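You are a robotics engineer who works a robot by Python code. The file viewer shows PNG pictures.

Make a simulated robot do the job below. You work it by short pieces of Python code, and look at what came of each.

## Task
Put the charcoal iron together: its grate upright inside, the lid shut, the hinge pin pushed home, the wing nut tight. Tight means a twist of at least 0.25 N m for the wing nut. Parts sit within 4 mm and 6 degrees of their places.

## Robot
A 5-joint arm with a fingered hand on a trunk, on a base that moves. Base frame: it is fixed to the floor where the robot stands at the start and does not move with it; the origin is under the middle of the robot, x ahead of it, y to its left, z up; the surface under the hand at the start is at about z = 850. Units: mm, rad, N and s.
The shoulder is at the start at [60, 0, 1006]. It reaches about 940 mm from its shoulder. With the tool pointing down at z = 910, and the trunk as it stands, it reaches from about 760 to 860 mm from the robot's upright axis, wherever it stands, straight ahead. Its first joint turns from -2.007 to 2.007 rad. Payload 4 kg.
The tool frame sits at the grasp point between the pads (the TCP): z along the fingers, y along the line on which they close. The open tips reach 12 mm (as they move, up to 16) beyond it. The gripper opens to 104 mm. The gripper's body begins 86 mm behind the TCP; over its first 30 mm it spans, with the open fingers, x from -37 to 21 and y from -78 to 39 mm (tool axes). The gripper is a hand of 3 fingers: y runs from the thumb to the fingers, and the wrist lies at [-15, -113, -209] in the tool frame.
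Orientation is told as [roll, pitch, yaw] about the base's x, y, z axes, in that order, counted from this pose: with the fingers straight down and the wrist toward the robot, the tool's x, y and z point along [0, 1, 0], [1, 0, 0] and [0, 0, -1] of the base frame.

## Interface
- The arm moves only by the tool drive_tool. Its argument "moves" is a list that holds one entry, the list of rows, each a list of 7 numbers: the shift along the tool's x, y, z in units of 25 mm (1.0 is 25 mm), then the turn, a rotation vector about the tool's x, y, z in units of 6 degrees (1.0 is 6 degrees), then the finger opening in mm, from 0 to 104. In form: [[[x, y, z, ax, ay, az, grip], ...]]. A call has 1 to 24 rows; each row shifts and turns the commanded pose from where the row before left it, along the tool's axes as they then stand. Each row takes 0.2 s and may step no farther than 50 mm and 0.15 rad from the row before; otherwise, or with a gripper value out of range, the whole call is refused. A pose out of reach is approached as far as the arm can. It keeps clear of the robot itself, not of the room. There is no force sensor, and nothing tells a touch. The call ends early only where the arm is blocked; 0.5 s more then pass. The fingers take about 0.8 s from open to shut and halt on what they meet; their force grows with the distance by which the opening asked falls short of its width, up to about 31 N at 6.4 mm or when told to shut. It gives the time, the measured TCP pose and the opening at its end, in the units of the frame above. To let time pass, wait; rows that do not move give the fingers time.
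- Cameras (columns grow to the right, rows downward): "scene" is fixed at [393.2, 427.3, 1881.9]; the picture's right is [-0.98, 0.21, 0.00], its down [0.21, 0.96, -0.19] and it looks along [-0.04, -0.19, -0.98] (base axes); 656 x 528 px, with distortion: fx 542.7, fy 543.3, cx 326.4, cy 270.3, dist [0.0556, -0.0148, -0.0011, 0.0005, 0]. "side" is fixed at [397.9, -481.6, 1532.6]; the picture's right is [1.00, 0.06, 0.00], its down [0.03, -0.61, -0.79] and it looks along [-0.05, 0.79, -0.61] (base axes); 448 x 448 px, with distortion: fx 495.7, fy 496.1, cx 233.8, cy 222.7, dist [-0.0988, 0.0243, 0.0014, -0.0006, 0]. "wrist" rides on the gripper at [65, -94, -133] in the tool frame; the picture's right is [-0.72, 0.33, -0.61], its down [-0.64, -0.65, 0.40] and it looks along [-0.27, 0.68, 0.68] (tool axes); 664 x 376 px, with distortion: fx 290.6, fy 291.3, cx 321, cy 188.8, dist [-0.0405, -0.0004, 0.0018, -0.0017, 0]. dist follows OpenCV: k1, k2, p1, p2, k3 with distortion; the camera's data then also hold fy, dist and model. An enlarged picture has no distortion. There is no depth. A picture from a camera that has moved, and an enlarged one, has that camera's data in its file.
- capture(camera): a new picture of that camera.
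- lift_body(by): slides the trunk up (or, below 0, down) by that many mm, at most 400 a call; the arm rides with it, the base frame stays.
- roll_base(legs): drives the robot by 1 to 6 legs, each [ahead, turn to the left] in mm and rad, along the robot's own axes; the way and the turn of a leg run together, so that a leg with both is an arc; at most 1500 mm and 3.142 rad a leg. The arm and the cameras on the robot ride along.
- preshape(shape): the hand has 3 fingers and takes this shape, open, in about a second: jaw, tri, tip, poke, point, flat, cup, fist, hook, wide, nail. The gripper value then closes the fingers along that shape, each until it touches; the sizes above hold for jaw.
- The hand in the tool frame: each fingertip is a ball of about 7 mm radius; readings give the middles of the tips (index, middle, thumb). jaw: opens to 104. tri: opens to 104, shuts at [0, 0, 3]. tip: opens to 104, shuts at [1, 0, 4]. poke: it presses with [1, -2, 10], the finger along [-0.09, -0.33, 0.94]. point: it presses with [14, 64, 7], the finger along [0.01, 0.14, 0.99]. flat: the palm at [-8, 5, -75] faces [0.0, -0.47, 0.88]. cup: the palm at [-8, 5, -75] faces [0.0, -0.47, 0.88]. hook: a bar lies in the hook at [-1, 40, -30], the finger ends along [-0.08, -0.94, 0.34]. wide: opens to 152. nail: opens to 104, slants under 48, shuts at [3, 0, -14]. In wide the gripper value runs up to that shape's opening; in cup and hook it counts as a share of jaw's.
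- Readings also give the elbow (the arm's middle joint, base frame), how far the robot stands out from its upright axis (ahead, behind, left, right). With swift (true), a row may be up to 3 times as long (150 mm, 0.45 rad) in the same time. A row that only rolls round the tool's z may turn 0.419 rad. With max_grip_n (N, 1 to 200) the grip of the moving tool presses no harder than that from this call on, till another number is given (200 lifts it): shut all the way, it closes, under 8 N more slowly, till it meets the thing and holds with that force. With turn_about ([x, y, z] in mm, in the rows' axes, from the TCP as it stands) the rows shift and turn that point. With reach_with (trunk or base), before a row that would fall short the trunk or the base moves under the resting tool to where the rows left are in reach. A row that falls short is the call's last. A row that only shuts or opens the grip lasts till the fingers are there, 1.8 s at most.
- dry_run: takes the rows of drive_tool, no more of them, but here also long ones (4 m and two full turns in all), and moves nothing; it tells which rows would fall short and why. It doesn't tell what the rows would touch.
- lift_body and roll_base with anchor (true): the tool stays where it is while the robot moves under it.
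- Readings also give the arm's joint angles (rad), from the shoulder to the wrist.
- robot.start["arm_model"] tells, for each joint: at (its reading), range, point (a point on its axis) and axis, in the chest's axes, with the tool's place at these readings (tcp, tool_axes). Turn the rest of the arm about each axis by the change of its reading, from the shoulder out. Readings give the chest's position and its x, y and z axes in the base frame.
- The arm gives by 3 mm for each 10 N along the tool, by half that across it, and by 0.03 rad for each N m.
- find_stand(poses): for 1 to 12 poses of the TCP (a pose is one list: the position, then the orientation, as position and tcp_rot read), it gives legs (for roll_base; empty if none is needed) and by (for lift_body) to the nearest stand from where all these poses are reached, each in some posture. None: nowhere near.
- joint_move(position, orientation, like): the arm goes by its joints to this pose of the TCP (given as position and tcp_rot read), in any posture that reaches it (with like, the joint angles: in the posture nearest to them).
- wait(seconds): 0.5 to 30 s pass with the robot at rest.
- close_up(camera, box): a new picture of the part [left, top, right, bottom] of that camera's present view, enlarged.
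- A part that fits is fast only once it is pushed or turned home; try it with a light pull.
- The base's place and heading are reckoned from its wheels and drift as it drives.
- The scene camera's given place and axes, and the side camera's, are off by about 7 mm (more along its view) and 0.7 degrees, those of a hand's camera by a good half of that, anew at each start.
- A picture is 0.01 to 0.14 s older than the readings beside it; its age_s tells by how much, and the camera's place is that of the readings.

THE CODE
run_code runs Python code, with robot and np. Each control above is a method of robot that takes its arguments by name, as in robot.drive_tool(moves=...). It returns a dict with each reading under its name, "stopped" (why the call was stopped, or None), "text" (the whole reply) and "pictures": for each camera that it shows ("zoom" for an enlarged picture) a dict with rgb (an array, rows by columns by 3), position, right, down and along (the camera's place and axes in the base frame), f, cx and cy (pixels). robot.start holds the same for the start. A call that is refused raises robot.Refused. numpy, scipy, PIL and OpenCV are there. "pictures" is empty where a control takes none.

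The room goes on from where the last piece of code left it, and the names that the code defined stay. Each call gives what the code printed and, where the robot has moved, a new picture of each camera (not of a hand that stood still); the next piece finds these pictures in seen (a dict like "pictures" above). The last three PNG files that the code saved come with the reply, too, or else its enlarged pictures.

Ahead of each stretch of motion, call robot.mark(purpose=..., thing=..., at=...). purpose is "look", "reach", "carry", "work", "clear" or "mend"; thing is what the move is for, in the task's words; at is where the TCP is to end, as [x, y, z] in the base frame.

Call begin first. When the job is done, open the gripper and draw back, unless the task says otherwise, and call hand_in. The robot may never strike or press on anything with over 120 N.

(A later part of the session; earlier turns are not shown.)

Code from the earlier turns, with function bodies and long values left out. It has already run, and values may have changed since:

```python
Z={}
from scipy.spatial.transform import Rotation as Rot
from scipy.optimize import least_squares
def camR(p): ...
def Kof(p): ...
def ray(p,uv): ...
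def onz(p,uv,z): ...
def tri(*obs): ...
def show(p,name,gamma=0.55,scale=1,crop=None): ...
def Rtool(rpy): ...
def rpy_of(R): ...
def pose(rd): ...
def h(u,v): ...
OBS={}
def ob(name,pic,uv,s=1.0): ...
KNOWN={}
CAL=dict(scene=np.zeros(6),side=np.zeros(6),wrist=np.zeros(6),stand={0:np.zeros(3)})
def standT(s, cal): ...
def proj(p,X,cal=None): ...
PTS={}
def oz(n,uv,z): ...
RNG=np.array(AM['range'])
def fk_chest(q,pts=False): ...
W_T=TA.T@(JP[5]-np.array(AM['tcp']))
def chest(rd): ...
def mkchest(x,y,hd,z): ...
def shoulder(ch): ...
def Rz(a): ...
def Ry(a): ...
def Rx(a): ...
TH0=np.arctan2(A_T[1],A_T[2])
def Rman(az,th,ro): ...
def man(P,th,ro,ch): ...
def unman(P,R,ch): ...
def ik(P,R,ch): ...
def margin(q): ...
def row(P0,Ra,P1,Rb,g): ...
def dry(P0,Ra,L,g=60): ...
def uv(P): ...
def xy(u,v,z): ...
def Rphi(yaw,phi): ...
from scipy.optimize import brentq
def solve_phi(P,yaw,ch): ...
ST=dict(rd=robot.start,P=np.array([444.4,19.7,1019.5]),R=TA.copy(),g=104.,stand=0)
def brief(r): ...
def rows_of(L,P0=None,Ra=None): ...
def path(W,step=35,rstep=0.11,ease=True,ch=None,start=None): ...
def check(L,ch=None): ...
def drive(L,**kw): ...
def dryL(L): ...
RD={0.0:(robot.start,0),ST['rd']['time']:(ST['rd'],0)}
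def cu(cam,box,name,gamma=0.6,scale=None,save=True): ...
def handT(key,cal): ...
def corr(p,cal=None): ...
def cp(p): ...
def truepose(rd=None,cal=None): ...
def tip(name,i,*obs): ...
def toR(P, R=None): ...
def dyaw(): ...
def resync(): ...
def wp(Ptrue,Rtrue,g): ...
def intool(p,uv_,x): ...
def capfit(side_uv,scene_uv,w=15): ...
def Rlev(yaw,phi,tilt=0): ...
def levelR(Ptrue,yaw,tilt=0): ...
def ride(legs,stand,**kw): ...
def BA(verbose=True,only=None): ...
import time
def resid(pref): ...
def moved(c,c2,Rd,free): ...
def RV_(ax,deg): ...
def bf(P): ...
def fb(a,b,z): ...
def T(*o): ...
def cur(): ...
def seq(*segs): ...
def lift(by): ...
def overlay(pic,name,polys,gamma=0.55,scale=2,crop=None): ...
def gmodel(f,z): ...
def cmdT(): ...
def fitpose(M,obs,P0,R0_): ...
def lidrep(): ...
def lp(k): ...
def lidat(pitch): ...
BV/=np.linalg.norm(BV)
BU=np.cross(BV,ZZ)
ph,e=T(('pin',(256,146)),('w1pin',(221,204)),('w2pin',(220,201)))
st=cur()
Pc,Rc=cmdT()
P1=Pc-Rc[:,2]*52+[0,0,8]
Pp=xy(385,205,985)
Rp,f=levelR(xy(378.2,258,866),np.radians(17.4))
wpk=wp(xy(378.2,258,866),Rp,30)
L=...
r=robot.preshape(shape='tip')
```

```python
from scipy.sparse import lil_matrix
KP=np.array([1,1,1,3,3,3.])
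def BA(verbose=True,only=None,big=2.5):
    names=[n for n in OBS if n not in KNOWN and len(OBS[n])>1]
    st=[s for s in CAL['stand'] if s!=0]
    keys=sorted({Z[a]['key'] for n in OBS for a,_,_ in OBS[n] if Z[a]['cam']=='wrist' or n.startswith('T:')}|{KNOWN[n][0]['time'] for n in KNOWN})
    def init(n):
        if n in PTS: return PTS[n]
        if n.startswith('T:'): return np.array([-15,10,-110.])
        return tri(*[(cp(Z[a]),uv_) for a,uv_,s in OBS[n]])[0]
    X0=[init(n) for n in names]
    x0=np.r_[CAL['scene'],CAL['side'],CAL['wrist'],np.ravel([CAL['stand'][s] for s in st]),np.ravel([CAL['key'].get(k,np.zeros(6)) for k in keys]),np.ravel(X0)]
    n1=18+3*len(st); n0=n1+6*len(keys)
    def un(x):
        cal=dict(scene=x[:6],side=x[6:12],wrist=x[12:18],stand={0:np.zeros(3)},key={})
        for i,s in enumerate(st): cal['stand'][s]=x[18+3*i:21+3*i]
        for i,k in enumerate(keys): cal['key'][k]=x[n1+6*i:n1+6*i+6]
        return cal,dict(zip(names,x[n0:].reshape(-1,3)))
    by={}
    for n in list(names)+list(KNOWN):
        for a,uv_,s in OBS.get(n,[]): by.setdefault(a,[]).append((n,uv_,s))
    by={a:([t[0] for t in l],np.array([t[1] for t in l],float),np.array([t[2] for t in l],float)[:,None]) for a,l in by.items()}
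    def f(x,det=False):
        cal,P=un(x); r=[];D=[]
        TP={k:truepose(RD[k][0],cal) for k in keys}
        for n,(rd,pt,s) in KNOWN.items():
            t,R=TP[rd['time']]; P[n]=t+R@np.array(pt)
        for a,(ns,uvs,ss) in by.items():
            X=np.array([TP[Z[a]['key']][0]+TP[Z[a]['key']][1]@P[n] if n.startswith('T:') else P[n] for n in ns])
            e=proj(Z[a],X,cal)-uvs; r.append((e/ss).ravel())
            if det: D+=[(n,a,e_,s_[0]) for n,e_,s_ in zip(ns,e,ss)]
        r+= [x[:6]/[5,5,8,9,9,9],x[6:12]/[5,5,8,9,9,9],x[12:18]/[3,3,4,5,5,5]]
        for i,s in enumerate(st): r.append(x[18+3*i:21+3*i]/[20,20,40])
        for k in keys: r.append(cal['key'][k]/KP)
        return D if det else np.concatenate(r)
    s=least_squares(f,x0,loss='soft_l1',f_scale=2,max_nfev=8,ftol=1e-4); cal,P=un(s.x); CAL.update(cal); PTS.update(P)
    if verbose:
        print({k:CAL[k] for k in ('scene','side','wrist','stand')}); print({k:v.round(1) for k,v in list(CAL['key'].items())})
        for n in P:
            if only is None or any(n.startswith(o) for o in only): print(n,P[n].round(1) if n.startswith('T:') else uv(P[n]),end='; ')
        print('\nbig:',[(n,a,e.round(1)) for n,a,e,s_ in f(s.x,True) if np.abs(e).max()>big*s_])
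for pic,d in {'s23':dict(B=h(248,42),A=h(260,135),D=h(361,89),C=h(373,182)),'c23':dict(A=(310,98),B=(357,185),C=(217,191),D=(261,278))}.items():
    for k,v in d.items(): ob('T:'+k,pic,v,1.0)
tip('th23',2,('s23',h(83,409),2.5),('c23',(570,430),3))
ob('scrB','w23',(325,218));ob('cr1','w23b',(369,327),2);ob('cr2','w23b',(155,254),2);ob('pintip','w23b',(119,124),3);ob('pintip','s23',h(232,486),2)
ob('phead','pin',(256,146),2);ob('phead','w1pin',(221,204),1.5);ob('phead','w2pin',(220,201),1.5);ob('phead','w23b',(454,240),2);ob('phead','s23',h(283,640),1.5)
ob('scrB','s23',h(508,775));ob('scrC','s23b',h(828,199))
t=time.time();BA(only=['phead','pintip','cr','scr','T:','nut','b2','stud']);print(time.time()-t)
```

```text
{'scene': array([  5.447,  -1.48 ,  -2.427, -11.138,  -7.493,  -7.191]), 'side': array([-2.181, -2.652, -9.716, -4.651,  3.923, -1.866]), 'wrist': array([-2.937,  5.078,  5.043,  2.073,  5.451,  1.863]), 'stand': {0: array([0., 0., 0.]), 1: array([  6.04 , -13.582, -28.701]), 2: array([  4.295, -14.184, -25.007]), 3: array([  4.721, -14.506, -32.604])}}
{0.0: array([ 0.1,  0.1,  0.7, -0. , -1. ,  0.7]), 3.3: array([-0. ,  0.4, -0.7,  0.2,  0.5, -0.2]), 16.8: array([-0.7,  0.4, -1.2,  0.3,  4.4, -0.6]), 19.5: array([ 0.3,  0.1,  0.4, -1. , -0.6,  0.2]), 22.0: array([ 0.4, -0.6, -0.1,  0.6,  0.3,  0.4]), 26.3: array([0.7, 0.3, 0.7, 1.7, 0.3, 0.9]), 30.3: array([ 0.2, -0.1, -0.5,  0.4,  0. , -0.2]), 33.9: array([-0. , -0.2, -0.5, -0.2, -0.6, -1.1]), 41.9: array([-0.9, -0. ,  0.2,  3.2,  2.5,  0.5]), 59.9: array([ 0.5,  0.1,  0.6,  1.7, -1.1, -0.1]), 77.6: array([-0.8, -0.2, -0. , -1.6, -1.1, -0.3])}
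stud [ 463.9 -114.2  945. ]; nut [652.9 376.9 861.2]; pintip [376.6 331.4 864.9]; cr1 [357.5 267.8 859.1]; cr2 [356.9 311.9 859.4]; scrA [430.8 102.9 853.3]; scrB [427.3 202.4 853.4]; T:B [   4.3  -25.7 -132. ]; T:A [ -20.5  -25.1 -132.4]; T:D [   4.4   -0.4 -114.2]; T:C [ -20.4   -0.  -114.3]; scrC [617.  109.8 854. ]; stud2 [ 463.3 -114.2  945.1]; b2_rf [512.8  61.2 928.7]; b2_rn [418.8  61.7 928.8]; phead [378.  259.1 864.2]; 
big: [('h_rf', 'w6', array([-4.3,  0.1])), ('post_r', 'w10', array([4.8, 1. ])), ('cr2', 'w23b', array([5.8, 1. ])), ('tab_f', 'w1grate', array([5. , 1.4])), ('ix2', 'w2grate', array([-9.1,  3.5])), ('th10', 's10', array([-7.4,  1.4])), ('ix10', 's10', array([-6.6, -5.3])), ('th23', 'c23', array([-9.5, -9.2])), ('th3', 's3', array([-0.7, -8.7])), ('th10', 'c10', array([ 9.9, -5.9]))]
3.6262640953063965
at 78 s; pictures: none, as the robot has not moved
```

```python
PH=PTS['phead']; PD=PTS['pintip']-PH; PD[2]=0; PD/=np.linalg.norm(PD); PYAW=np.arctan2(PD[1],PD[0])-np.pi/2; print(np.degrees(PYAW))
PINCH=np.array([0.7,0,3.6])
Rp,f=levelR(PH,PYAW); Gp=PH-0.6*PD-Rp@PINCH; Rp,f=levelR(Gp,PYAW); Gp=PH-0.6*PD-Rp@PINCH; print(np.degrees(f),uv(Gp))
p_t=Rp.T@PD; print(p_t)
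def pinpose(head,d,p_t,h_t,guess):
    ch=chest(ST['rd'])
    R1=Rot.align_vectors([d],[guess@p_t])[0].as_matrix()@guess
    def g(a):
        R=Rot.from_rotvec(a*np.array(d)).as_matrix()@R1; return head-R@h_t,R
    a=brentq(lambda a:unman(*toR(*g(a)),ch)[3],-0.9,0.9); return g(a)
bore=fb(-34,13.5,933.0)
gs=Rot.from_rotvec(0.7*BU).as_matrix()@Rz(-np.pi/2)@Rp
for back in (85,45,25):
    P,R=pinpose(bore-back*BU,BU,p_t,PINCH,gs); q=ik(*toR(P,R),chest(ST['rd'])); print(back,bf(P),np.degrees(unman(*toR(P,R),chest(ST['rd']))).round(1),q,margin(q))
    print('   y',uv(100*R[:,1]),'PIP',bf(P+R@[5,44,-32]),'DIP',bf(P+R@[3,27,-10]),'midPIP',bf(P+R@[-15,40,-25]),'cam',bf(P+R@[65,-94,-133]),'wrist',bf(P+R@W_T))
Pa=Gp-Rp[:,2]*30; Ra,_=levelR(Pa,PYAW)
L=path([wp(Pa,Ra,34),wp(Gp,Rp,30)],step=18); check(L); dryL(L)
```

```text
17.697354645802776
24.158253655223636 [378.1 256.4 867.2]
[0.912 0.    0.409]
85 [-121.1   11.5  935.2] [  26.    19.3 -113.5    0. ] [1.192 0.15  0.    2.628 0.    0.027 1.98 ] -0.06
   y [ -0.5 -74.  -67.3] PIP [-129.6  -42.1  928.7] DIP [-122.5  -15.5  924.7] midPIP [-145.   -29.3  920.6] cam [-116.2  -18.6 1107.9] wrist [-220.6  -28.9 1148.2]
45 [-81.1  11.5 935.2] [  25.1   19.2 -112.5    0. ] [1.207 0.227 0.    2.504 0.    0.075 1.964] 0.06
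   y [ -0.5 -74.3 -66.9] PIP [-89.6 -42.1 929. ] DIP [-82.5 -15.5 924.9] midPIP [-105.   -29.4  920.9] cam [ -76.2  -17.6 1108.1] wrist [-180.6  -27.8 1148.4]
25 [-61.1  11.5 935.2] [  24.7   19.2 -112.2    0. ] [1.213 0.264 0.    2.441 0.    0.101 1.957] 0.12
   y [ -0.5 -74.5 -66.7] PIP [-69.6 -42.1 929.1] DIP [-62.5 -15.5 924.9] midPIP [-85.  -29.4 921. ] cam [ -56.2  -17.2 1108.1] wrist [-160.6  -27.3 1148.5]
10 rows, least joint margin 0.1
every row is in reach
fingertips at the last pose, as now bent (base frame): [[331.0, 382.0, 865.0], [284.0, 336.0, 903.0], [222.0, 342.0, 866.0]]
at 78 s; pictures: scene, wrist, side
```

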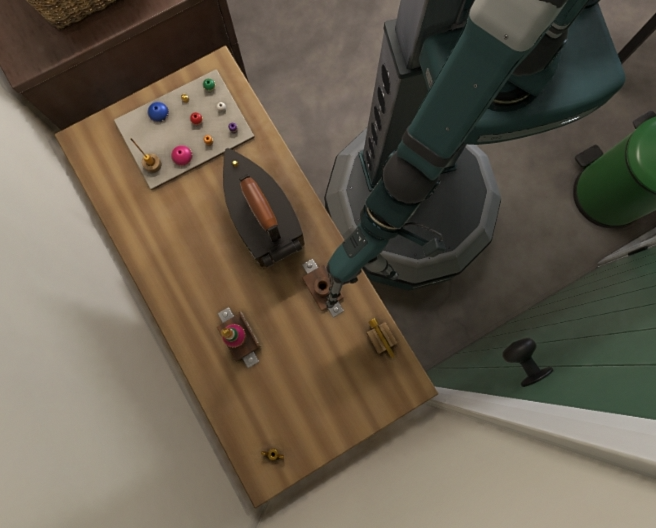

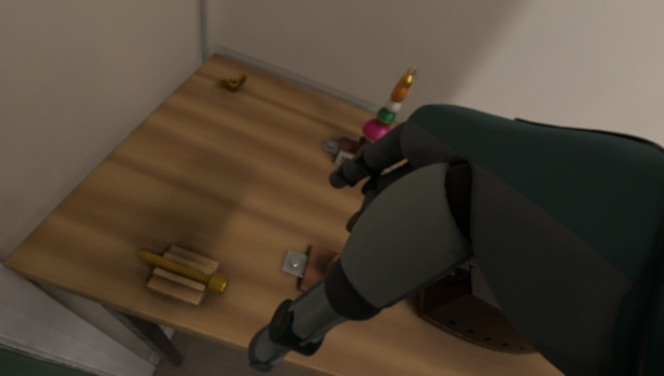

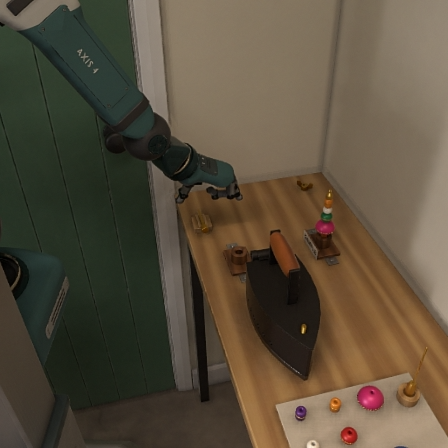

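```python
c3=chest(ST['rd'])
for dz in (-190,-160,-130,-100,120,160,200):
    c=(c3[0]+[0,0,dz],c3[1]); out=[]
    for back,up in ((80,0),(78,15),(45,0),(25,0)):
        P,R=pinpose(bore-back*BU+[0,0,up],BU,p_t,PINCH,gs); q=ik(*toR(P,R),c); out.append((round(q[1]-RNG[1,0],2),round(RNG[3,1]-q[3],2)))
    for up in (0,60,100):
        q=ik(*toR(Gp+[0,0,up],Rp),c); out.append(margin(q))
    for P in (xy(653,377,862),xy(464,-114,945),xy(464,-114,1030)):
        out.append(margin(ik(toR(P),man(toR(P),TH0,0,c),c)))
    print(dz,np.array(out[:4]).tolist(),out[4:])
```

```text
-190 [[-0.03, 0.17], [-0.04, 0.21], [0.08, 0.27], [0.15, 0.32]] [0.18, 0.2, 0.14, 0.9, 0.31, 0.24]
-160 [[0.02, 0.12], [0.0, 0.15], [0.13, 0.21], [0.19, 0.27]] [0.15, 0.22, 0.18, 0.94, 0.35, 0.26]
-130 [[0.08, 0.07], [0.05, 0.1], [0.18, 0.17], [0.24, 0.22]] [0.14, 0.18, 0.23, 0.97, 0.36, 0.28]
-100 [[0.15, 0.03], [0.12, 0.05], [0.25, 0.13], [0.3, 0.19]] [0.13, 0.15, 0.19, 0.99, 0.36, 0.31]
120 [[0.96, 0.02], [0.9, 0.01], [0.97, 0.12], [0.99, 0.18]] [0.33, 0.23, 0.18, 0.78, 0.36, 0.32]
160 [[1.12, 0.08], [1.06, 0.06], [1.12, 0.17], [1.12, 0.23]] [0.41, 0.29, 0.23, 0.64, 0.36, 0.33]
200 [[1.27, 0.15], [1.21, 0.12], [1.26, 0.24], [1.26, 0.3]] [0.5, 0.37, 0.29, 0.4, 0.36, 0.36]
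at 78 s; pictures: none, as the robot has not moved
```

```python
ST['P']=ST['P']+xy(-1.0,-1.5,-0.3)
Pa=Gp+[0,0,19+115]
L=path([wp(Pa,Rp,32)],step=18); check(L)
robot.mark(purpose='reach',thing='hinge pin',at=toR(Gp).round().tolist())
r=drive(L)
r=lift(-115); print(r['fingertips'],uv(truepose()[0]),uv(Gp))
cu('wrist',[230,160,400,320],'w24'); cu('side',[165,180,240,255],'s24'); cu('scene',[330,285,420,360],'c24')
```

```text
6 rows, least joint margin 0.1
{'stopped': None, 'time': 79.4, 'position': [279.3, 363.1, 1000.5], 'tcp_rot': [0.42, 0.004, 0.341], 'width': 32.9, 'joint angles': [0.805, 0.15, 0.0, 2.426, 0.0, -0.182, 0.644], 'robot x, y, heading': [8.3, -62.5, 1.645], 'chest position': [5.1, -58.8, 1136.0]}
  meas-cmd (u,v,z) [ 0.7  1.2 -0.7] rot [-0.003  0.003 -0.001]
{'stopped': None, 'time': 81.3, 'position': [279.5, 363.1, 885.7], 'tcp_rot': [0.423, 0.008, 0.339], 'width': 31.3, 'joint angles': [0.803, 0.148, 0.0, 2.424, 0.0, -0.18, 0.646], 'robot x, y, heading': [8.3, -62.5, 1.645], 'chest position': [4.5, -59.9, 1019.5]}
[0.9 1.2 1. ]
[[-0.1, 22.6, 4.6], [-9.3, -4.2, -47.4], [0.8, -24.4, 3.1]] [379.  257.5 885.7] [378.1 256.4 867.2]
at 81 s; pictures: scene, wrist, side, w24.png, s24.png, c24.png
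```

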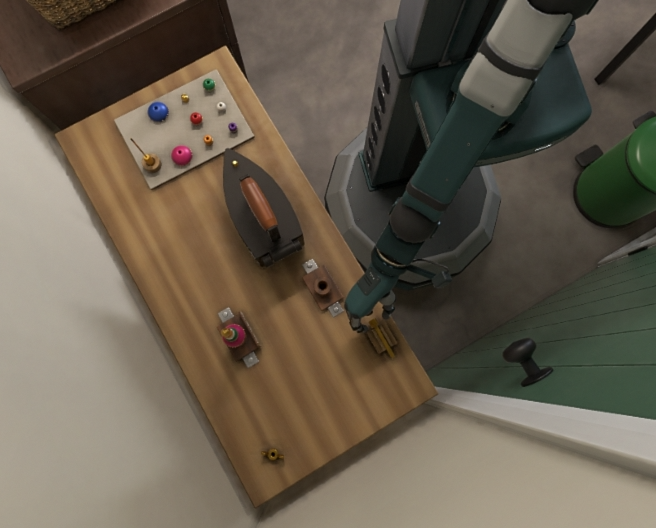

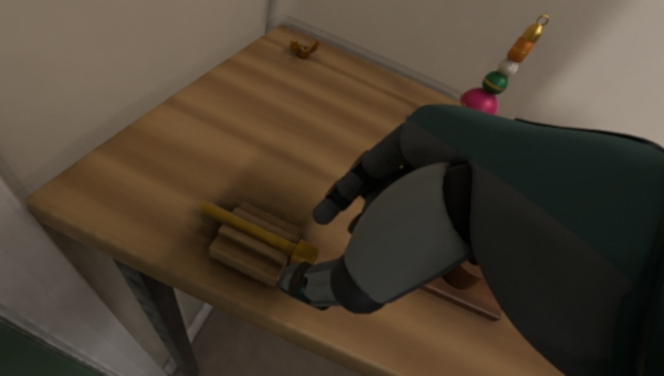

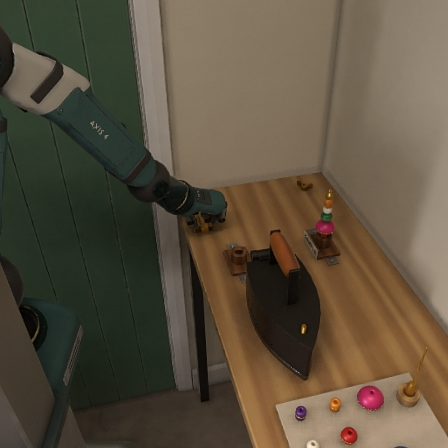

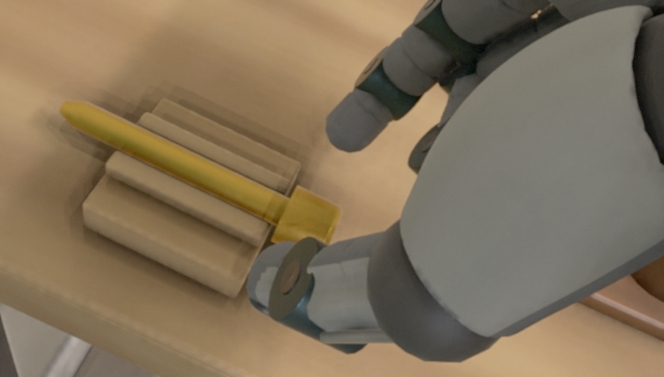

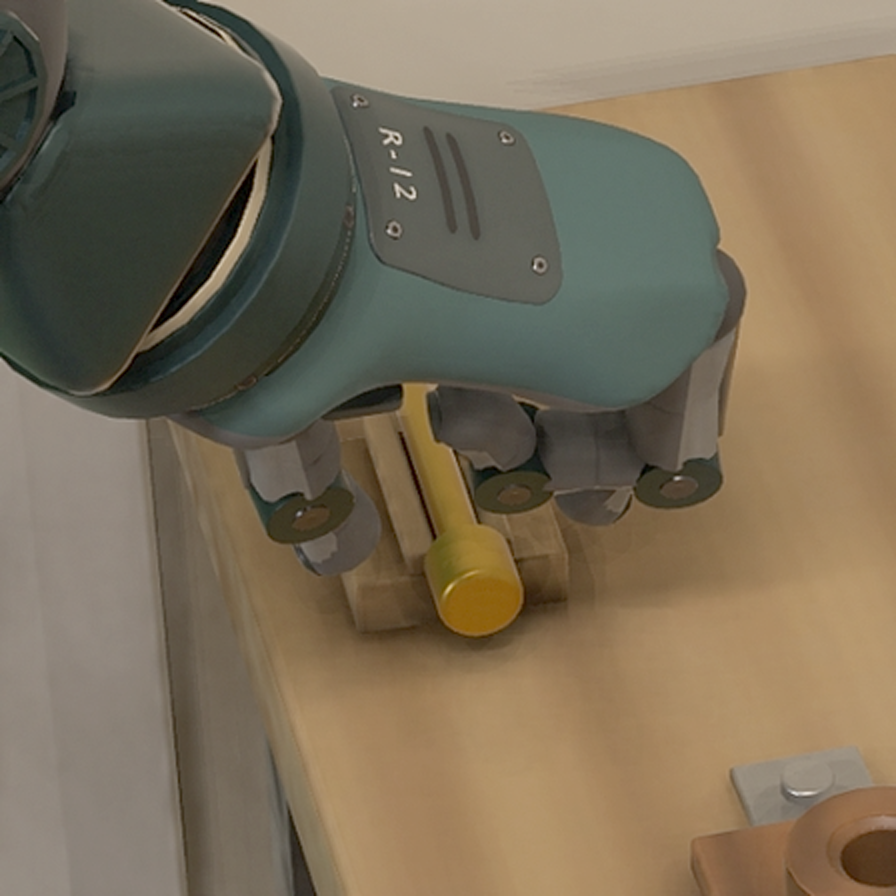

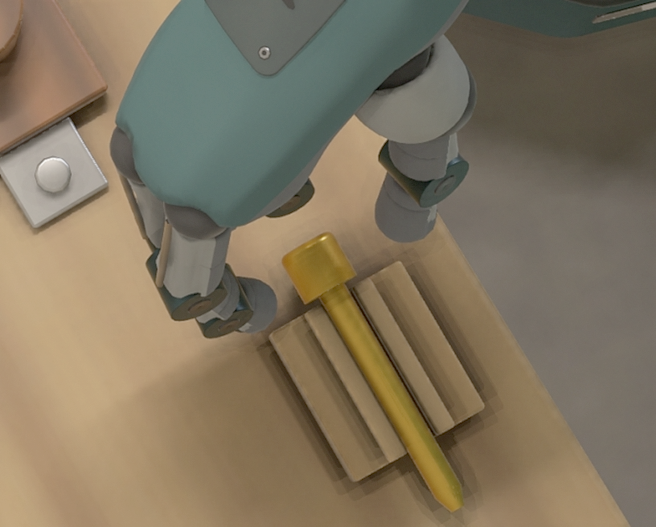

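```python
th_,e1=T(('s24',h(341,536)),('c24',(404,214))); ix_,e2=T(('s24',h(592,488)),('c24',(250,305))); hd_,e3=T(('s24',h(474,580)),('c24',(319,268)))
print(uv(th_),e1,uv(ix_),e2,uv(hd_),e3,'mid',uv((th_+ix_)/2))
print(uv(T(('w24',(353,124)),('c24',(250,305)))[0]),uv(T(('w24',(307,219)),('c24',(319,268)))[0]))
Pt,Rt=truepose(); print(uv(Pt+Rt@[0.4,-0.9,3.8]))
```

```text
[353.2 258.  879. ] [0.1, 0.1] [400.3 259.6 880.5] [0.2, 0.2] [377.8 259.1 863.4] [0.2, 0.2] mid [376.8 258.8 879.7]
[400.7 258.8 882.2] [378.2 258.6 865.5]
[378.  259.4 882.4]
at 81 s; pictures: none, as the robot has not moved
```

```python
Pc,Rc=cmdT(); G3=Pc+xy(0.4,-0.6,-17.2)
L=path([wp(G3,Rc,24)],step=7); L.append((L[-1][0],L[-1][1],0.)); check(L)
robot.mark(purpose='reach',thing='hinge pin',at=toR(G3).round().tolist())
r=drive(L,max_grip_n=15); print(r['fingertips'])
cu('wrist',[190,160,380,320],'w25'); cu('side',[165,180,240,255],'s25'); cu('scene',[330,285,420,360],'c25')
```

```text
6 rows, least joint margin 0.13
{'stopped': None, 'time': 83.9, 'position': [279.4, 360.5, 868.8], 'tcp_rot': [0.421, 0.004, 0.341], 'width': 13.4, 'joint angles': [0.805, 0.195, 0.0, 2.436, 0.0, -0.239, 0.644], 'robot x, y, heading': [8.3, -62.5, 1.645], 'chest position': [4.4, -59.9, 1019.4]}
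  meas-cmd (u,v,z) [-0.3 -0.7  1.3] rot [-0.002  0.003 -0.001]
[[-0.2, 13.2, 4.1], [-9.4, -3.7, -51.0], [-0.6, -12.1, 1.6]]
at 84 s; pictures: scene, wrist, side, w25.png, s25.png, c25.png
```

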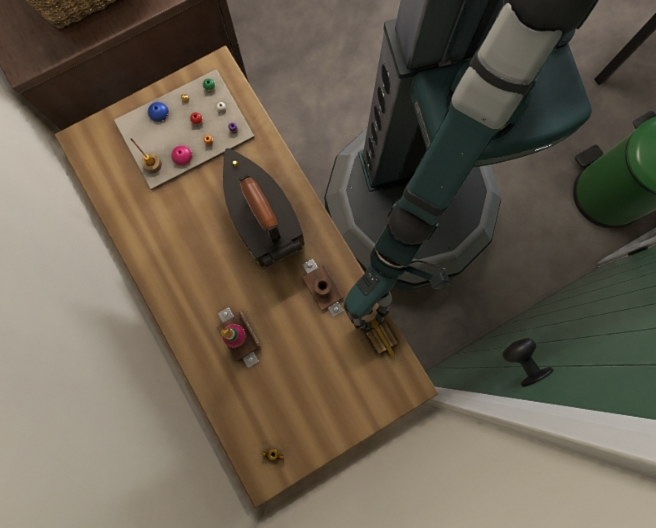

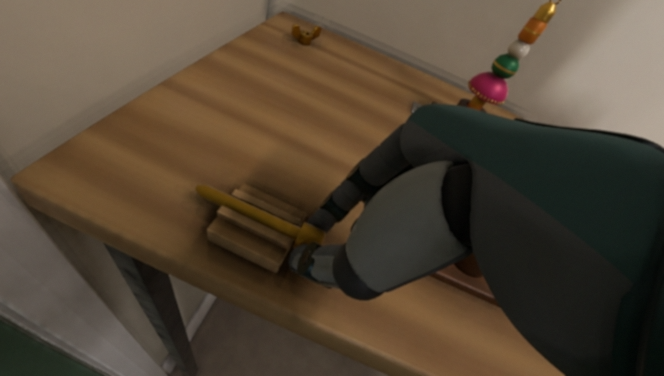

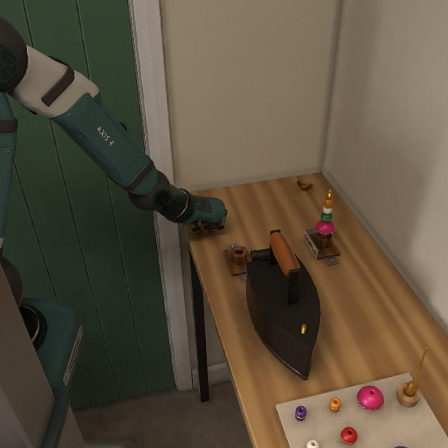

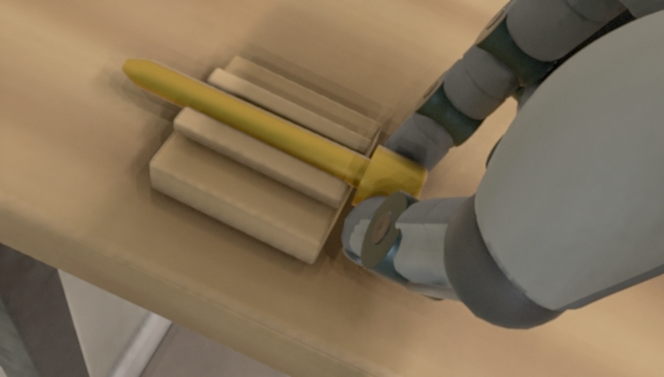

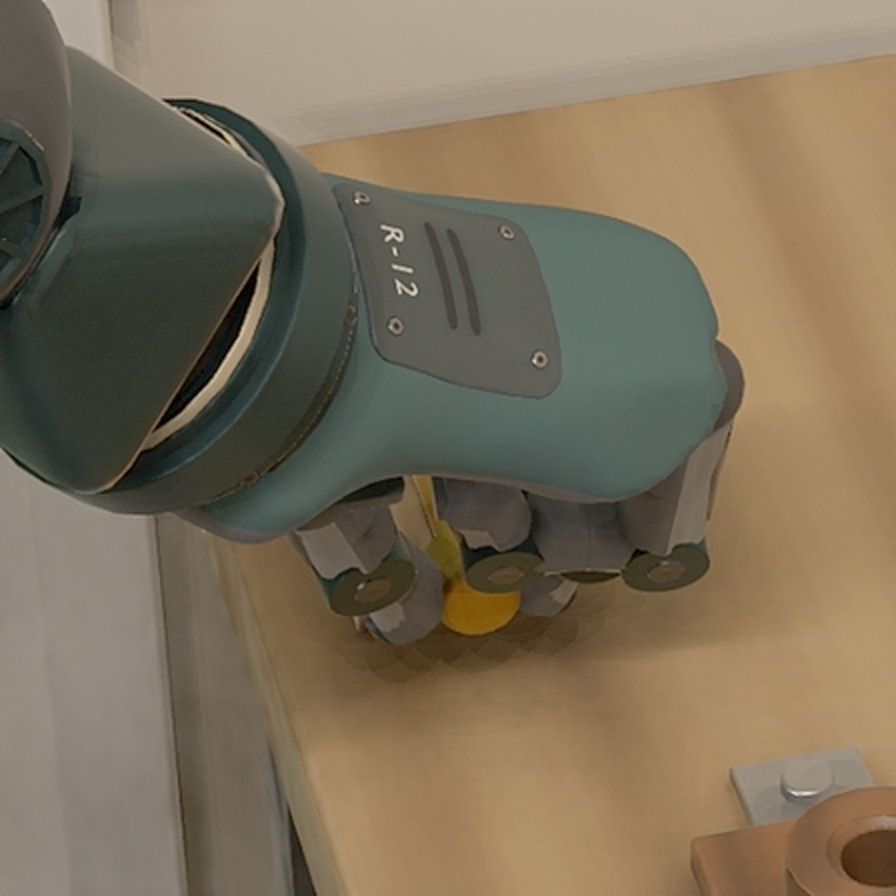

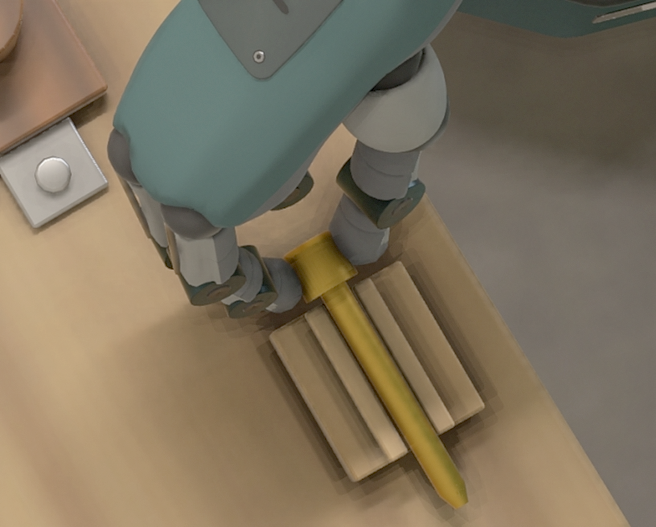

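```python
Pc,Rc=cmdT(); st=cur()
Pu=Pc+xy(0,-6,48)
L=seq(([(toR(Pc+[0,0,12]),st[3],st[4],0)],dict(step=6,ease=False)),([(toR(Pu),st[3]-0.03,st[4]-0.03,0)],dict(step=14))); check(L)
robot.mark(purpose='carry',thing='hinge pin',at=toR(Pu).round().tolist())
r=drive(L); print(r['fingertips'])
cu('wrist',[190,160,380,320],'w26'); cu('side',[165,165,240,240],'s26'); cu('scene',[330,285,420,360],'c26')
```

```text
7 rows, least joint margin 0.13
{'stopped': None, 'time': 85.8, 'position': [282.8, 355.5, 916.3], 'tcp_rot': [0.424, 0.036, 0.307], 'width': 13.3, 'joint angles': [0.82, 0.059, 0.0, 2.398, 0.0, -0.04, 0.667], 'robot x, y, heading': [8.3, -62.5, 1.645], 'chest position': [4.4, -59.9, 1019.4]}
  meas-cmd (u,v,z) [ 1.3 -0.5  0.8] rot [-0.001 -0.001  0.   ]
[[-0.2, 13.2, 4.1], [-9.1, -2.2, -58.8], [-0.6, -12.1, 1.6]]
at 86 s; pictures: scene, wrist, side, w26.png, s26.png, c26.png
```

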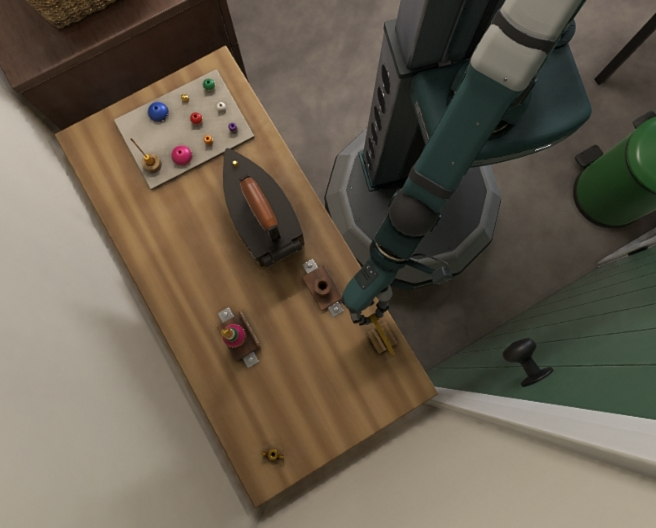

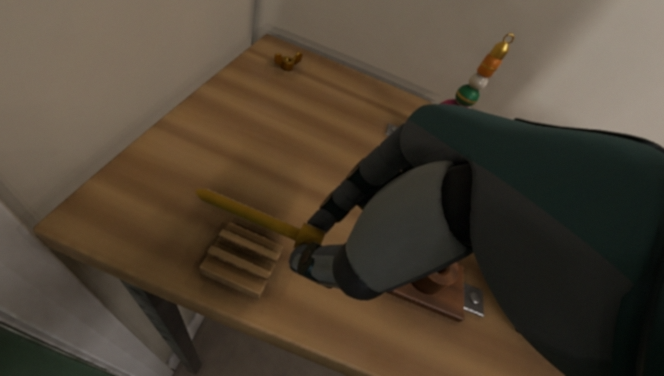

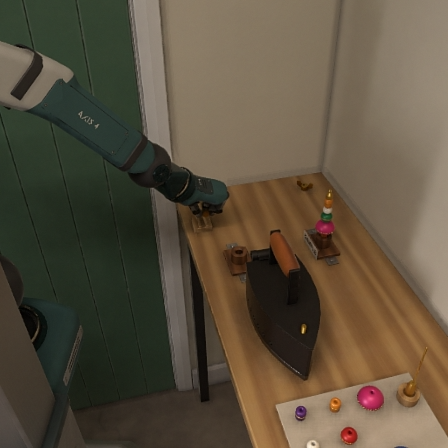

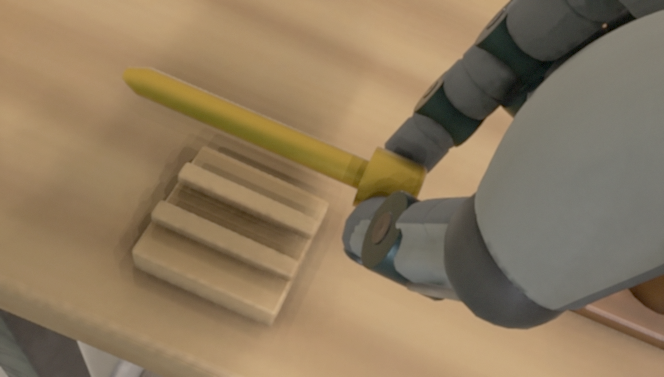

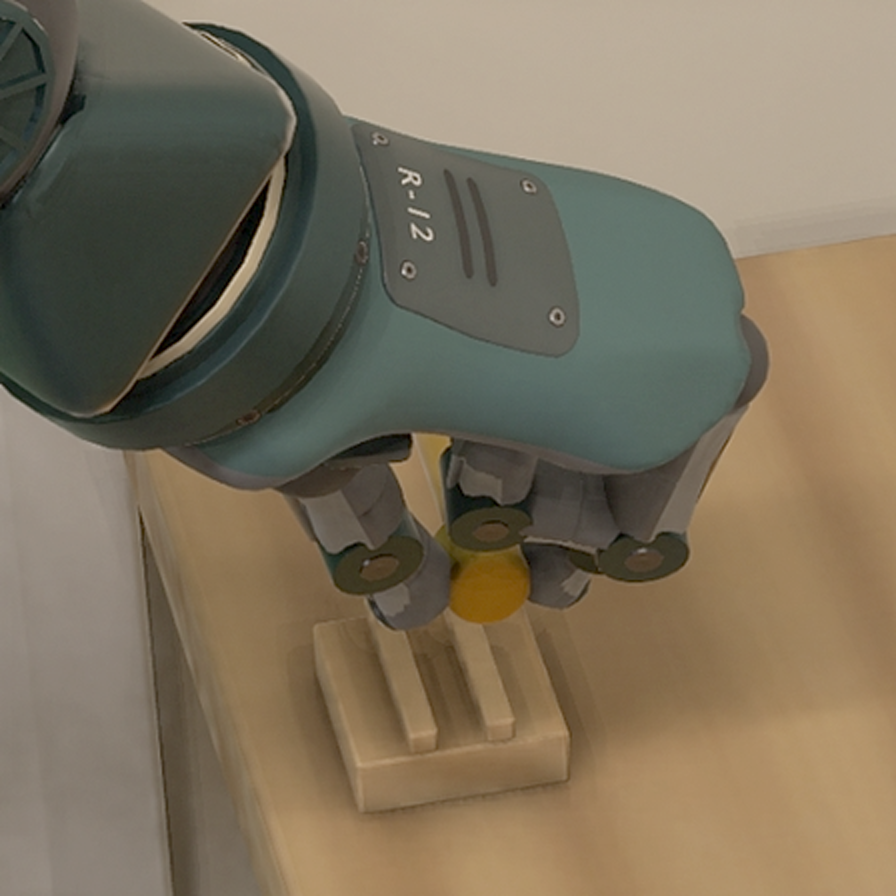

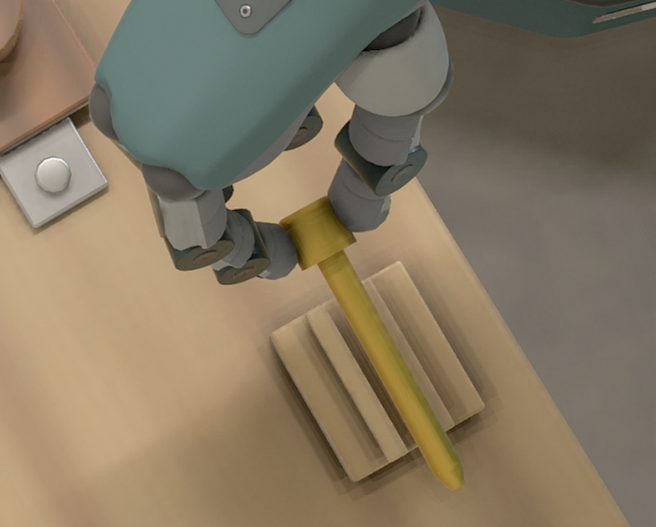

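```python
tp,e1=T(('w26',(125,77)),('c26',(456,487))); hd,e2=T(('w26',(391,178)),('c26',(317,233))); print(uv(tp),e1,uv(hd),e2,np.linalg.norm(tp-hd))
tp0,e1=T(('w24',(62,109)),('c24',(454,509))); hd0,e2=T(('w24',(307,219)),('c24',(319,268))); print(uv(tp0),uv(hd0),np.linalg.norm(tp0-hd0))
Pt,Rt=truepose(); h_t=Rt.T@(hd-Pt); p_t=Rt.T@(tp-hd); PL=np.linalg.norm(p_t); p_t/=PL; print(h_t,p_t)
# the iron as it now stands
kn=[oz('c23b',p_,935) for p_ in [(450,243),(484,306),(197,373),(228,440)]]
na=(kn[0]+kn[1])/2; fa=(kn[2]+kn[3])/2; print('near face',bf(na),'far face',bf(fa))
o,v=ray(cp(Z['s23b']),h(173,166)); print([bf(o+v*(z-o[2])/v[2]) for z in (931,933,935)])
print('stud',bf(oz('s23b',h(600,734),945)),'lid rear',bf(oz('c23b',(163,374),931.8)),bf(oz('c23b',(488,202),931.8)),'body rear',bf(oz('c23b',(165,380),928.8)),bf(oz('c23b',(490,208),928.8)))
print('lid knuckle',[bf(oz('c23b',p_,934)) for p_ in [(291,404),(446,322)]],'body kn',[bf(oz('c23b',p_,934)) for p_ in [(231,441),(282,414),(452,326),(483,310)]])
```

```text
[379.5 325.7 907. ] [0.2, 0.2] [379.8 252.9 914.3] [0.2, 0.2] 73.1252738601934
[377.7 331.5 861.9] [378.2 258.6 865.5] 72.94280746787791
[2.558 0.094 3.3  ] [ 0.865 -0.015  0.502]
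near face [-32.5  12.9 935. ] far face [ 40.2  12.9 935. ]
[array([-32.5,  15.1, 931. ]), array([-33.1,  13. , 933. ]), array([-33.8,  10.8, 935. ])]
stud [   1.7 -176.   945. ] lid rear [ 47.6  -1.4 931.8] [-46.3  -2.2 931.8] body rear [ 47.9  -0.4 928.8] [-46.2  -1.3 928.8]
lid knuckle [array([ 22.4,  21.6, 934. ]), array([-22.1,  21.2, 934. ])] body kn [array([ 40.2,  22.9, 934. ]), array([ 25.5,  22.7, 934. ]), array([-22.9,  22.9, 934. ]), array([-31.9,  22.9, 934. ])]
at 86 s; pictures: none, as the robot has not moved
```

```python
bore=fb(-32.6,13.0,933.2); fa_=fa-na; fa_[2]=0; fa_/=np.linalg.norm(fa_); print(np.degrees(np.arctan2(fa_[1],fa_[0])))
BD=Rz(np.radians(0.15))@BU
tp2=tp+(PTS['pintip']-tp0); hd2=hd+(PTS['phead']-hd0)
h_t=Rt.T@(hd2-Pt); p_t=Rt.T@(tp2-hd2); PL=np.linalg.norm(p_t); p_t/=PL; print(h_t,p_t,PL)
Pi,Ri=pinpose(bore-(PL+9)*BD,BD,p_t,h_t,gs); wi=wp(Pi,Ri,0); st=cur()
wm=(toR(xy(356,140,942)),0.25*st[3]+0.75*wi[1],0.25*st[4]+0.75*wi[2],0)
L=path([wm,wi],step=20,rstep=0.11); check(L); dryL(L)
Rs,ts=standT(3,CAL); print([bf(Rs@(P+R@(h_t+PL*p_t))+ts).tolist() for P,R,g in L])
robot.mark(purpose='carry',thing='hinge pin',at=np.round(wi[0]).tolist())
r=drive(L); print(r['fingertips'])
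cu('wrist',[130,130,380,320],'w27'); cu('side',[195,215,280,300],'s27'); cu('scene',[280,175,370,260],'c27')
```

```text
16.167240760760325
[ 2.409 -0.067  4.654] [ 0.892 -0.03   0.45 ] 72.30864169748061
18 rows, least joint margin 0.02
every row is in reach
fingertips at the last pose, as now bent (base frame): [[311.0, 173.0, 925.0], [285.0, 138.0, 974.0], [306.0, 189.0, 943.0]]
[[-87.8, 261.2, 913.5], [-83.1, 255.2, 921.0], [-78.3, 247.5, 927.5], [-73.4, 238.1, 933.0], [-68.5, 227.3, 937.5], [-63.8, 215.0, 941.1], [-59.3, 201.4, 943.8], [-55.1, 186.7, 945.7], [-51.4, 170.9, 946.9], [-48.1, 154.2, 947.4], [-45.3, 136.8, 947.3], [-43.1, 118.6, 946.6], [-41.6, 99.5, 945.2], [-40.6, 78.6, 942.9], [-40.2, 56.4, 940.0], [-40.6, 33.7, 936.6], [-41.2, 19.9, 934.3], [-41.6, 13.0, 933.2]]
{'stopped': None, 'time': 89.8, 'position': [305.8, 178.7, 937.9], 'tcp_rot': [0.437, 0.759, -1.293], 'width': 13.3, 'joint angles': [1.185, -0.234, 0.0, 2.541, 0.0, 0.483, 2.039], 'robot x, y, heading': [8.3, -62.5, 1.645], 'chest position': [4.4, -60.0, 1019.4]}
  meas-cmd (u,v,z) [-1.8  0.7  2.4] rot [-0.001  0.001  0.002]
[[-0.2, 13.2, 4.1], [-9.1, -2.2, -58.8], [-0.6, -12.1, 1.6]]
at 90 s; pictures: scene, wrist, side, w27.png, s27.png, c27.png
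```

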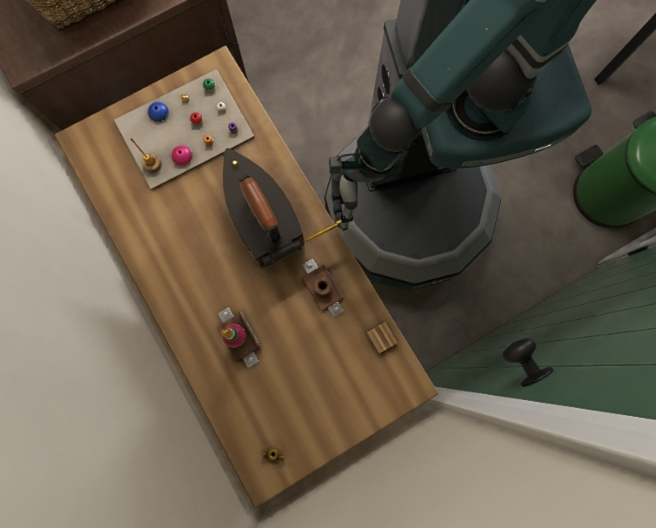

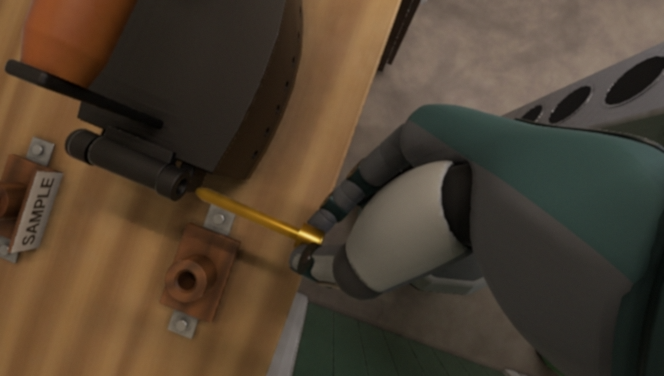

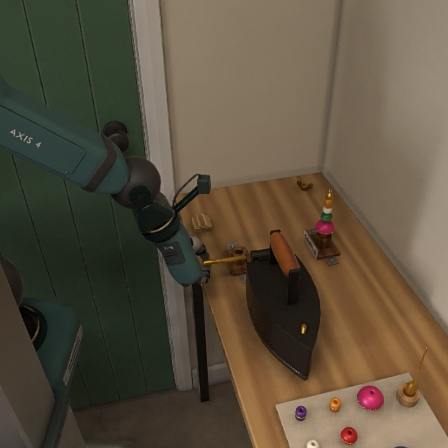

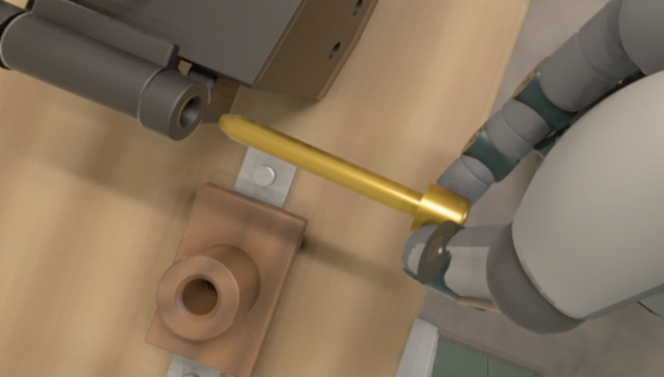

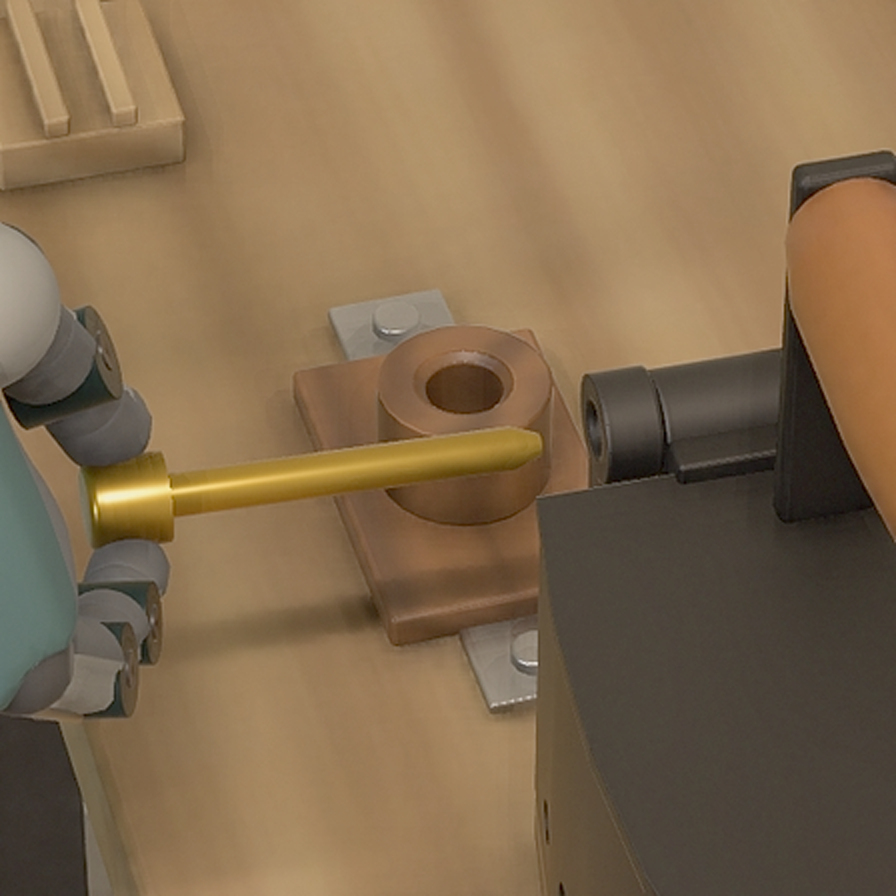

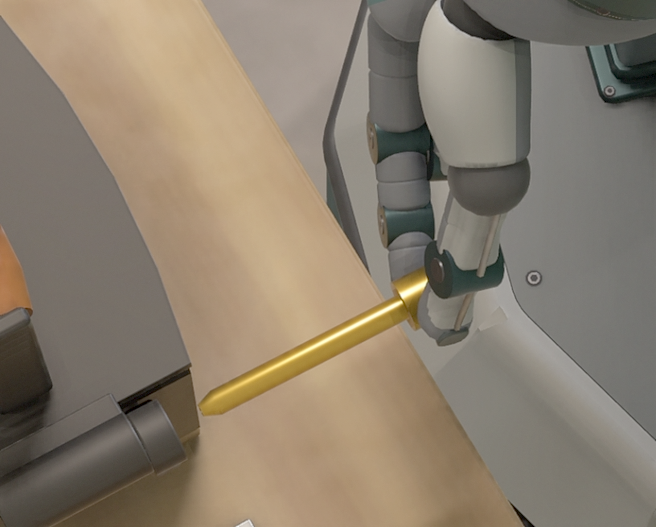

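```python
tp,e1=T(('s27',h(541,444)),('c27',(201,408))); sh,e2=T(('s27',h(173,494.5)),('c27',(404,304.5))); bo,e3=T(('s27',h(594,428)),('c27',(171,429.5)))
print(bf(tp),e1,bf(sh),e2,bf(bo),e3)
d=(tp-sh); print(np.linalg.norm(d)); d/=np.linalg.norm(d); print('dir',d@BU,d@BV,d[2])
print('wrist',bf(T(('w27',(220,123)),('s27',h(541,444)))[0]),bf(T(('w27',(189,112)),('s27',h(594,428)))[0]))
cu('scene',[275,215,335,265],'c27b',scale=2)
```

```text
[-43.1  11.2 932.4] [0.0, 0.0] [-108.9   11.8  933.4] [0.6, 0.6] [-32.8  12.9 932.6] [0.3, 0.3]
65.83494815388266
dir 0.9998549317292166 -0.009050195598807147 -0.014429464868355063
wrist [-41.4  12.6 932. ] [-31.9  12.7 933.9]
at 90 s; pictures: c27b.png
```

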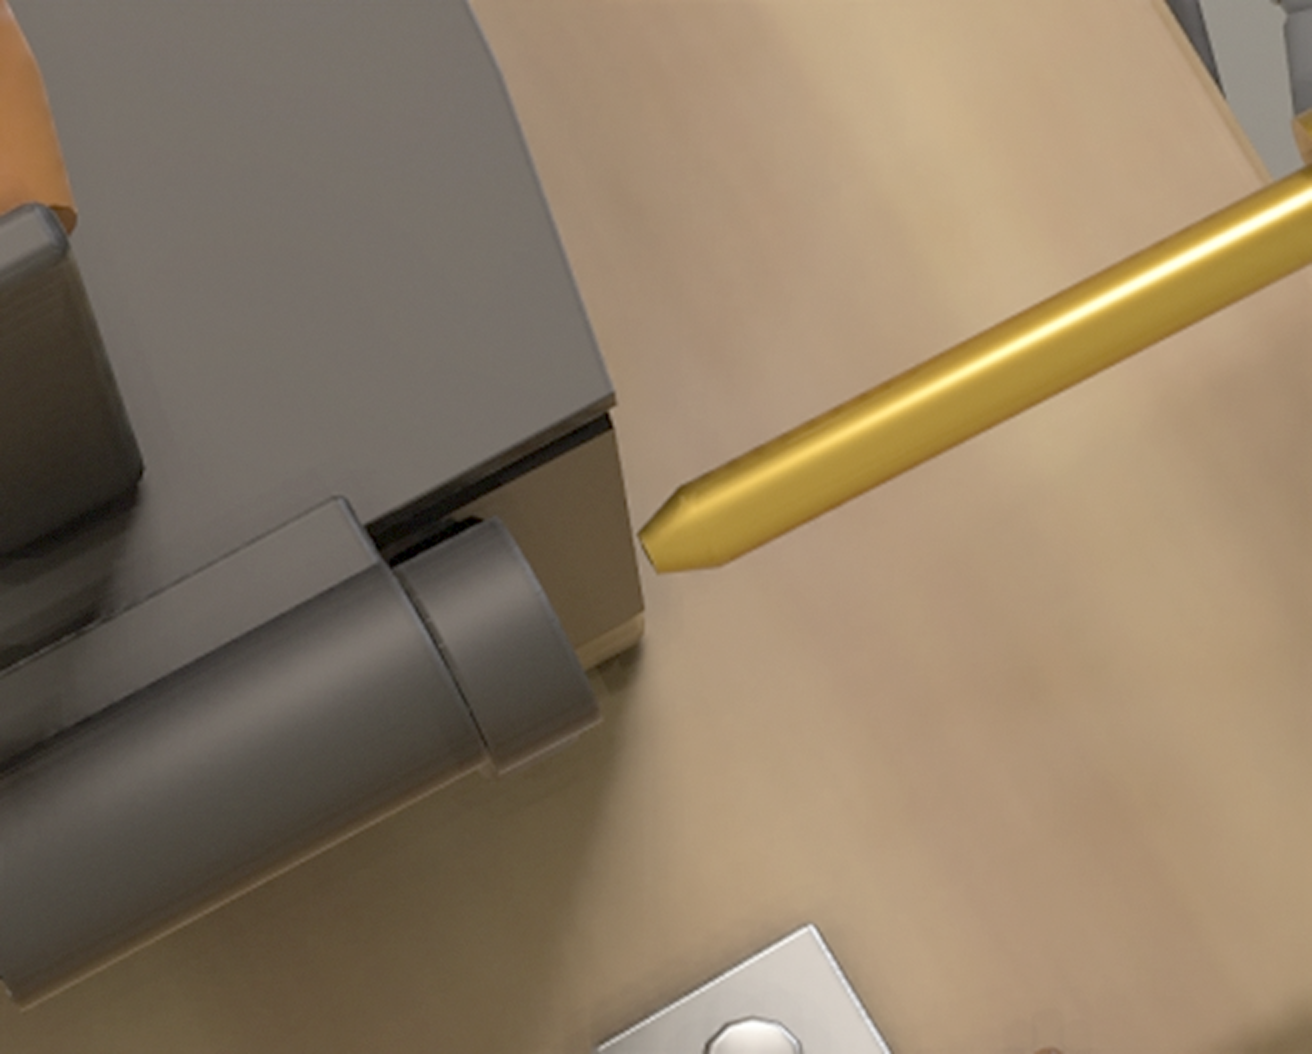

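```python
def moved2(c,c2,Rd,free): return moved(c,c2,Rd,free)
Rd=Rot.align_vectors([BD],[d])[0].as_matrix()
Pa,Ra=moved(tp,fb(-37,12.5,932.8),Rd,BD)
def along(P,R,c,s):
    # advance along the bore, keeping on the manifold by rolling about the pin's axis
    ch=chest(ST['rd'])
    def g(a):
        Q=Rot.from_rotvec(a*BD).as_matrix(); return c+s*BD+Q@(P-c),Q@R
    a=brentq(lambda a:unman(*toR(*g(a)),ch)[3],-0.3,0.3); return g(a)
cpt=fb(-37,12.5,932.8)
Pb,Rb=along(Pa,Ra,cpt,29)
L=seq(([wp(Pa,Ra,0)],dict(step=3.5,ease=False)),([wp(Pb,Rb,0)],dict(step=3,ease=False))); check(L)
robot.mark(purpose='carry',thing='hinge pin',at=toR(Pb).round().tolist())
r=drive(L); print(r['fingertips'])
cu('wrist',[130,130,380,320],'w28'); cu('side',[205,220,280,295],'s28'); cu('scene',[255,195,345,270],'c28')
```

```text
slack deg -0.19
12 rows, least joint margin 0.03
{'stopped': None, 'time': 92.6, 'position': [339.1, 189.7, 935.8], 'tcp_rot': [0.457, 0.756, -1.271], 'width': 12.3, 'joint angles': [1.201, -0.129, 0.0, 2.454, 0.0, 0.454, 2.012], 'robot x, y, heading': [8.3, -62.5, 1.645], 'chest position': [4.3, -60.0, 1019.4]}
  meas-cmd (u,v,z) [-1.8  0.3  1. ] rot [ 0.003  0.003 -0.001]
[[-0.2, 13.2, 4.1], [-9.1, -2.2, -58.8], [-0.4, -12.7, 3.0]]
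at 93 s; pictures: scene, wrist, side, w28.png, s28.png, c28.png
```

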